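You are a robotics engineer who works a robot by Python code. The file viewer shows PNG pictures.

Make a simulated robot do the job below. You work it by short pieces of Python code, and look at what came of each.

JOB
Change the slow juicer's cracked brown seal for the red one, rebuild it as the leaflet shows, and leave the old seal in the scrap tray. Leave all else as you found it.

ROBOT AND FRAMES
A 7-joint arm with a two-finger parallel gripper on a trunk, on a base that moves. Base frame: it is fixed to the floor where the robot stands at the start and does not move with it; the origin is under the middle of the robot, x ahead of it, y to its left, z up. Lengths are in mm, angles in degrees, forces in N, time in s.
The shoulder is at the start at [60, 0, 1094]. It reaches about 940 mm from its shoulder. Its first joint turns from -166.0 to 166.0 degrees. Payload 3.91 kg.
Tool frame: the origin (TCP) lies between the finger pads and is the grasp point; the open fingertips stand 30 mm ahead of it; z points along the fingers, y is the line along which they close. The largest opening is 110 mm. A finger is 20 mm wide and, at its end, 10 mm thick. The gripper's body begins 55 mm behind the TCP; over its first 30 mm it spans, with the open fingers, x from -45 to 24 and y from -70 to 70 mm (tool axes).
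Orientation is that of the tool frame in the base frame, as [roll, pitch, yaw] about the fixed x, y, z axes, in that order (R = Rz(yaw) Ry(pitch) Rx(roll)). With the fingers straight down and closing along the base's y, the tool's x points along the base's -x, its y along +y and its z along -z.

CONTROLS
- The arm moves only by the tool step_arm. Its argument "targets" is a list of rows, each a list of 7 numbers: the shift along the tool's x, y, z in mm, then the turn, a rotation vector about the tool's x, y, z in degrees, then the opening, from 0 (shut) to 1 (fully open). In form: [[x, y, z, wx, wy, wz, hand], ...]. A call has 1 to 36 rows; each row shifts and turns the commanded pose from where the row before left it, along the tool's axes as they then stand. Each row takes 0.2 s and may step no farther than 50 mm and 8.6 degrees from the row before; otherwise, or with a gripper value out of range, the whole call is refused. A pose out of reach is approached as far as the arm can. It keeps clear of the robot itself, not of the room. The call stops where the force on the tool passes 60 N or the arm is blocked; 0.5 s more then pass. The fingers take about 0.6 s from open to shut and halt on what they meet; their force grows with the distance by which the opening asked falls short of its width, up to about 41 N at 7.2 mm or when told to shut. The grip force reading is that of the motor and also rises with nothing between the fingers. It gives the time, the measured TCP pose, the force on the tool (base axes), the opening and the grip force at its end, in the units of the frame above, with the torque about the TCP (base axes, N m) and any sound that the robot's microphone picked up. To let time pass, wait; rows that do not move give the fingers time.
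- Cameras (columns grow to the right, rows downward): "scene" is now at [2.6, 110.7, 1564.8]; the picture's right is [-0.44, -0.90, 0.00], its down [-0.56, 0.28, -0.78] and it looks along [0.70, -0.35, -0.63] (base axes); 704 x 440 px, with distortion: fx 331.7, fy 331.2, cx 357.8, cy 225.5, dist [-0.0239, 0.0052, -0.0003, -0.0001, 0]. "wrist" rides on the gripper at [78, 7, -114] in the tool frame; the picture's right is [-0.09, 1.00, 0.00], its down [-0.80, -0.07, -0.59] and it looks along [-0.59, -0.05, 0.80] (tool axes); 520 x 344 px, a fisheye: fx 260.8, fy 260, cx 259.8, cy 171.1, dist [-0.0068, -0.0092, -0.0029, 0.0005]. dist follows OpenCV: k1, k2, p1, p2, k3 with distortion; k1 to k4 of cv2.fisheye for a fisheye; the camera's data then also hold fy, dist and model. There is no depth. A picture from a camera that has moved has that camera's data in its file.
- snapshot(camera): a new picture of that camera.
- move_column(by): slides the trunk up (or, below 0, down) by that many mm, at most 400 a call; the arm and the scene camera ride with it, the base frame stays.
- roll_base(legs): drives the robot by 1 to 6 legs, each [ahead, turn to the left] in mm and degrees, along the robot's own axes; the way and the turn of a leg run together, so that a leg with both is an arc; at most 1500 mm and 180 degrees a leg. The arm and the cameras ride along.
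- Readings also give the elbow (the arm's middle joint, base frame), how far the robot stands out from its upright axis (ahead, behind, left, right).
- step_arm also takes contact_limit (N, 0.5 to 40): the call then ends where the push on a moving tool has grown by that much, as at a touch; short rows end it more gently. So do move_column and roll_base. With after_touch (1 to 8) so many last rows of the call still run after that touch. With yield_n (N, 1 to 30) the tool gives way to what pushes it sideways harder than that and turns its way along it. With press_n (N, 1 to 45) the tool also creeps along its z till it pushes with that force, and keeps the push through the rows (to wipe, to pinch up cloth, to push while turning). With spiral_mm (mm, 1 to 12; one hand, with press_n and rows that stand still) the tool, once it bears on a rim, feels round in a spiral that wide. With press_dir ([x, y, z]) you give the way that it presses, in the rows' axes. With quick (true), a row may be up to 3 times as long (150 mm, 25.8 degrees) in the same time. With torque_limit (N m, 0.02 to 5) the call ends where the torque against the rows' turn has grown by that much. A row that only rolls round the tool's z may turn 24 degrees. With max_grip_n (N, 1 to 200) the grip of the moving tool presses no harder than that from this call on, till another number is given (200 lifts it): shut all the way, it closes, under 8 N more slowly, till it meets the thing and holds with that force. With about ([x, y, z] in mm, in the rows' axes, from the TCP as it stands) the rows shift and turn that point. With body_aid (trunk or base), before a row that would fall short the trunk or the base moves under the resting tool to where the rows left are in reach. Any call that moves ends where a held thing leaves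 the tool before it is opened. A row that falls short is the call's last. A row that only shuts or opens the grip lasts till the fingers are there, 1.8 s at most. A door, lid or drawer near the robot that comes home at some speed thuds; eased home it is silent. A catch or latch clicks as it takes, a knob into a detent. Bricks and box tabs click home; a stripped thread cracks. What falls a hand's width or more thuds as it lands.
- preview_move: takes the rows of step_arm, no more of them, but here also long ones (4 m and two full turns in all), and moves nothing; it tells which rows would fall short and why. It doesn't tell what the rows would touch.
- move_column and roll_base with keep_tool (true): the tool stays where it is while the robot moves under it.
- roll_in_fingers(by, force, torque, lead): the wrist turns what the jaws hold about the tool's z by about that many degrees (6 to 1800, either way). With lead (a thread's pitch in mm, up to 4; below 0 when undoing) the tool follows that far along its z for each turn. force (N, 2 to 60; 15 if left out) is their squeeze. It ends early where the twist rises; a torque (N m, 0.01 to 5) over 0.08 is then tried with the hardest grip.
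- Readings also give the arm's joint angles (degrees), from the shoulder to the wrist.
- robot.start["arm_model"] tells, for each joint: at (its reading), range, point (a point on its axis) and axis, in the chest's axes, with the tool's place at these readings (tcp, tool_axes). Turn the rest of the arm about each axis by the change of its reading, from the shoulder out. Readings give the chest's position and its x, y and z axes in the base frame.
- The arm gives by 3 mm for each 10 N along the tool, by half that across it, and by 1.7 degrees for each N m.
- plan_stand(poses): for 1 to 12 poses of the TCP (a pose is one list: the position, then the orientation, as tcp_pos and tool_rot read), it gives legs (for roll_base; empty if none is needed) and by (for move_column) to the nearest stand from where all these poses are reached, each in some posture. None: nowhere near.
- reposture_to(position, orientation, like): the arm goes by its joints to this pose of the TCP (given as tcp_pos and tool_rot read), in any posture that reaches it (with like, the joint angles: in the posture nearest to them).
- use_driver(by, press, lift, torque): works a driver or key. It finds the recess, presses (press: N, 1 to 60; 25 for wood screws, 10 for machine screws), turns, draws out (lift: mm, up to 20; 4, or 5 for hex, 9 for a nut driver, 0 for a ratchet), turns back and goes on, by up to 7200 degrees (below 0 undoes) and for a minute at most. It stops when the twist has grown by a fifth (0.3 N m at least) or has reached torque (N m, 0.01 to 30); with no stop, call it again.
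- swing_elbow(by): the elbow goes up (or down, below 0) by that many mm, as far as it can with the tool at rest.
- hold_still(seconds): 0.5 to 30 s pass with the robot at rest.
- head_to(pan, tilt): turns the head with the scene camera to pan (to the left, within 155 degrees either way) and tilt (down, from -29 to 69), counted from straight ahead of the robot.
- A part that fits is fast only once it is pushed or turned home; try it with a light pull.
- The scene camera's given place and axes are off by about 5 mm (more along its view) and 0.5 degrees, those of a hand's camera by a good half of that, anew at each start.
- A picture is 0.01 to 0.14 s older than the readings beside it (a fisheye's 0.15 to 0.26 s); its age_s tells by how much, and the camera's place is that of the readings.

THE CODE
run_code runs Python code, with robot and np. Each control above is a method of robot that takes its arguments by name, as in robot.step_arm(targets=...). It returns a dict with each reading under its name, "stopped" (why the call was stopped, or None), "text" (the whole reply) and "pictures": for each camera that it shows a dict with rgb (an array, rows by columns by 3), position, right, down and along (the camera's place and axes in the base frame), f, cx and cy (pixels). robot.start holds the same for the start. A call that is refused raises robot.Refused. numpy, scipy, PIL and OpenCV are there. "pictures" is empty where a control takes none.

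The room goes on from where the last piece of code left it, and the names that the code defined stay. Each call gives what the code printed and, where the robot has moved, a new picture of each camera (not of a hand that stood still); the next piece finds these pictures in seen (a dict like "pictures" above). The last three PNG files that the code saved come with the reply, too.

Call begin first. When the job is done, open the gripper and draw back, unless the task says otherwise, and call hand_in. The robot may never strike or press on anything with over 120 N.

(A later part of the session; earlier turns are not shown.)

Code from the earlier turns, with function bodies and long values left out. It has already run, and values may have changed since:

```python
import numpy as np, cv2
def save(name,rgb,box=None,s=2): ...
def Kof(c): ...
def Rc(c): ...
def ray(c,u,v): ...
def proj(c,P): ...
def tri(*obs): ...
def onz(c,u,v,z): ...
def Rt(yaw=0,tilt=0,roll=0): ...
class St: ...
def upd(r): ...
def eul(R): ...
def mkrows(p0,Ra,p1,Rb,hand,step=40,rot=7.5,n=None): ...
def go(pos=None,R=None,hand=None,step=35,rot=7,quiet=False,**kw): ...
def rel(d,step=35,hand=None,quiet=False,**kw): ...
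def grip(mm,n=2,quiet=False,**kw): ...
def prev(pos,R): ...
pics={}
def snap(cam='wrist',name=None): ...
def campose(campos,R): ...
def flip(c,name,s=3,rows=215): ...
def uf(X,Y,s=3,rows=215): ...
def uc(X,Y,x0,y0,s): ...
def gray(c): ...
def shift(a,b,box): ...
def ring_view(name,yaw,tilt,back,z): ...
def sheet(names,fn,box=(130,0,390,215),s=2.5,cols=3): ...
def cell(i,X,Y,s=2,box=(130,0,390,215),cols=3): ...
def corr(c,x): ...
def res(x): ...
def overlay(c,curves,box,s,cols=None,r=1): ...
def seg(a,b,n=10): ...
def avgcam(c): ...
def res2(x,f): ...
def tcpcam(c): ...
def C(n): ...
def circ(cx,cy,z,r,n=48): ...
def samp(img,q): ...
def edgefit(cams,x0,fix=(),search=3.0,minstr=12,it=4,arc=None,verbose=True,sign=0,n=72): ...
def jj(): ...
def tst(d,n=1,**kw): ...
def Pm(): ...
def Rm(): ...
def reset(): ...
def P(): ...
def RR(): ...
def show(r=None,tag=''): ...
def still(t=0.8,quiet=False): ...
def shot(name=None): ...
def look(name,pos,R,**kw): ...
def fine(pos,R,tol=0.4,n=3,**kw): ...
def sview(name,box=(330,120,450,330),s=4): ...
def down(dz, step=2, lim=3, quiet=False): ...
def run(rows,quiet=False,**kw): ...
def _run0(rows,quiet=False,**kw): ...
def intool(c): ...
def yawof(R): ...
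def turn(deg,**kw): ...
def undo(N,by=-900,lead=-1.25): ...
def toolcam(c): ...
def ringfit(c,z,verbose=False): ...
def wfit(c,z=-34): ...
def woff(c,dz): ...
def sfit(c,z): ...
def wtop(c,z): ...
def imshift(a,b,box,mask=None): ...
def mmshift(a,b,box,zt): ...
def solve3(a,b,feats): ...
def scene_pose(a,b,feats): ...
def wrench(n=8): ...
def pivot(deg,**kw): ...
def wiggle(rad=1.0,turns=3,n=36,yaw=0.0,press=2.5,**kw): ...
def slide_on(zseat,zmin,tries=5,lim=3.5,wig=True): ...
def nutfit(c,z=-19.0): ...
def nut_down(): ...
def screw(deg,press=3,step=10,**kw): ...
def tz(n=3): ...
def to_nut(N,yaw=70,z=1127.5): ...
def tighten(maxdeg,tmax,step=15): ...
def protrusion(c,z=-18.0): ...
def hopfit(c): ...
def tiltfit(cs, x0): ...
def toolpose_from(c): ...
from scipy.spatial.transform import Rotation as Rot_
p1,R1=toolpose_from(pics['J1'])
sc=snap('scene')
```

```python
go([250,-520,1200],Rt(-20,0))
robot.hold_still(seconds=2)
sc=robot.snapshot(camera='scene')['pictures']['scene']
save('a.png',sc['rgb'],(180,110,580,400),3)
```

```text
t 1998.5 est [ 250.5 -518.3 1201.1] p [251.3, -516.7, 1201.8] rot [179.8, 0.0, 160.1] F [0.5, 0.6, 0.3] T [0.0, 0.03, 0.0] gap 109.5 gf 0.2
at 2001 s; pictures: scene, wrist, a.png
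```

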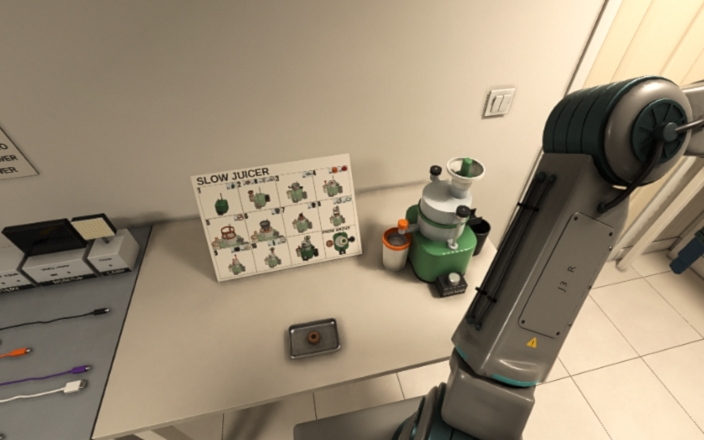

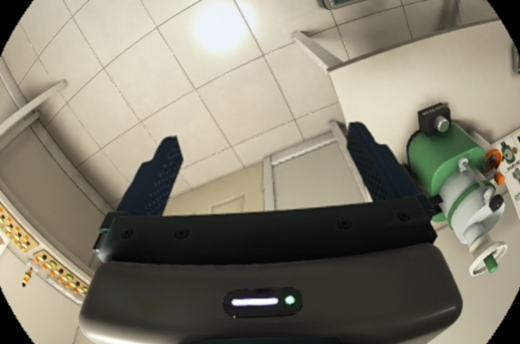

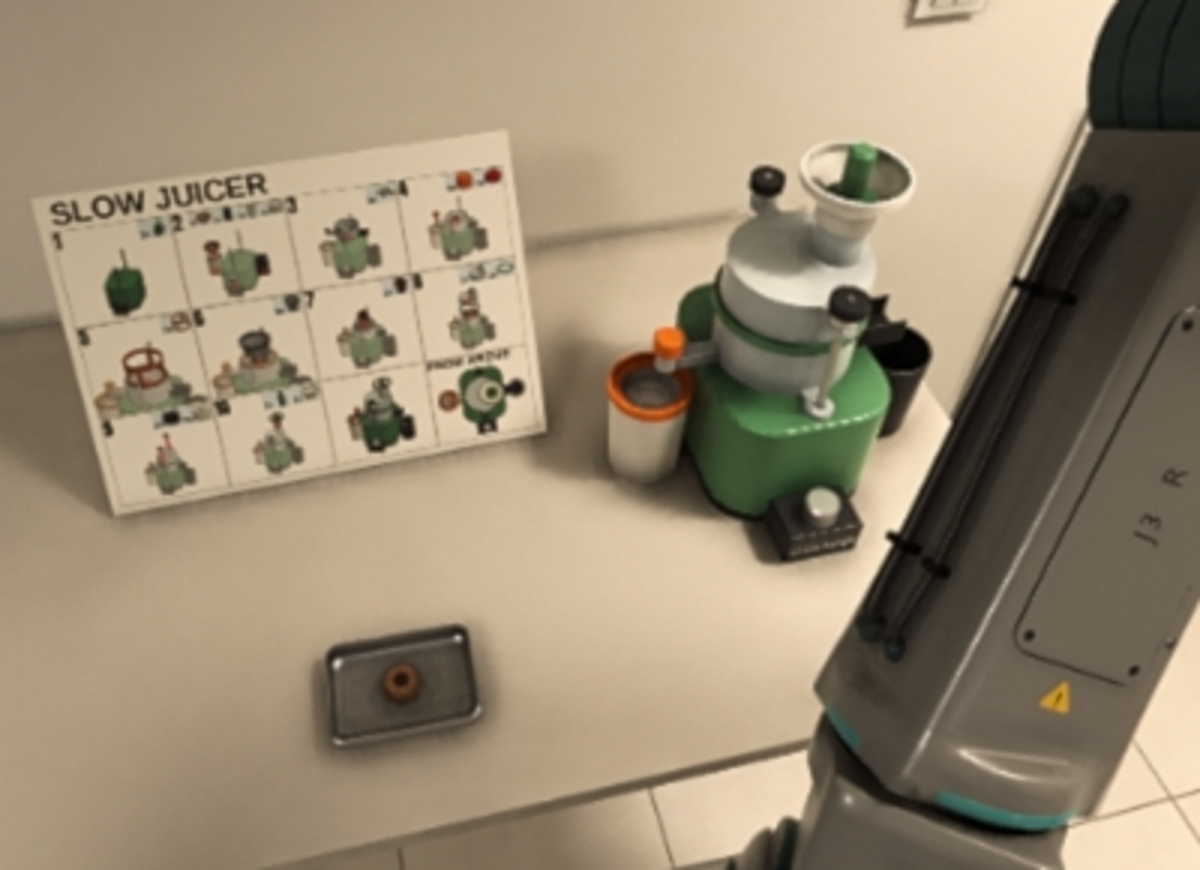

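Request:
hand_in()

```text
Handed in.
```

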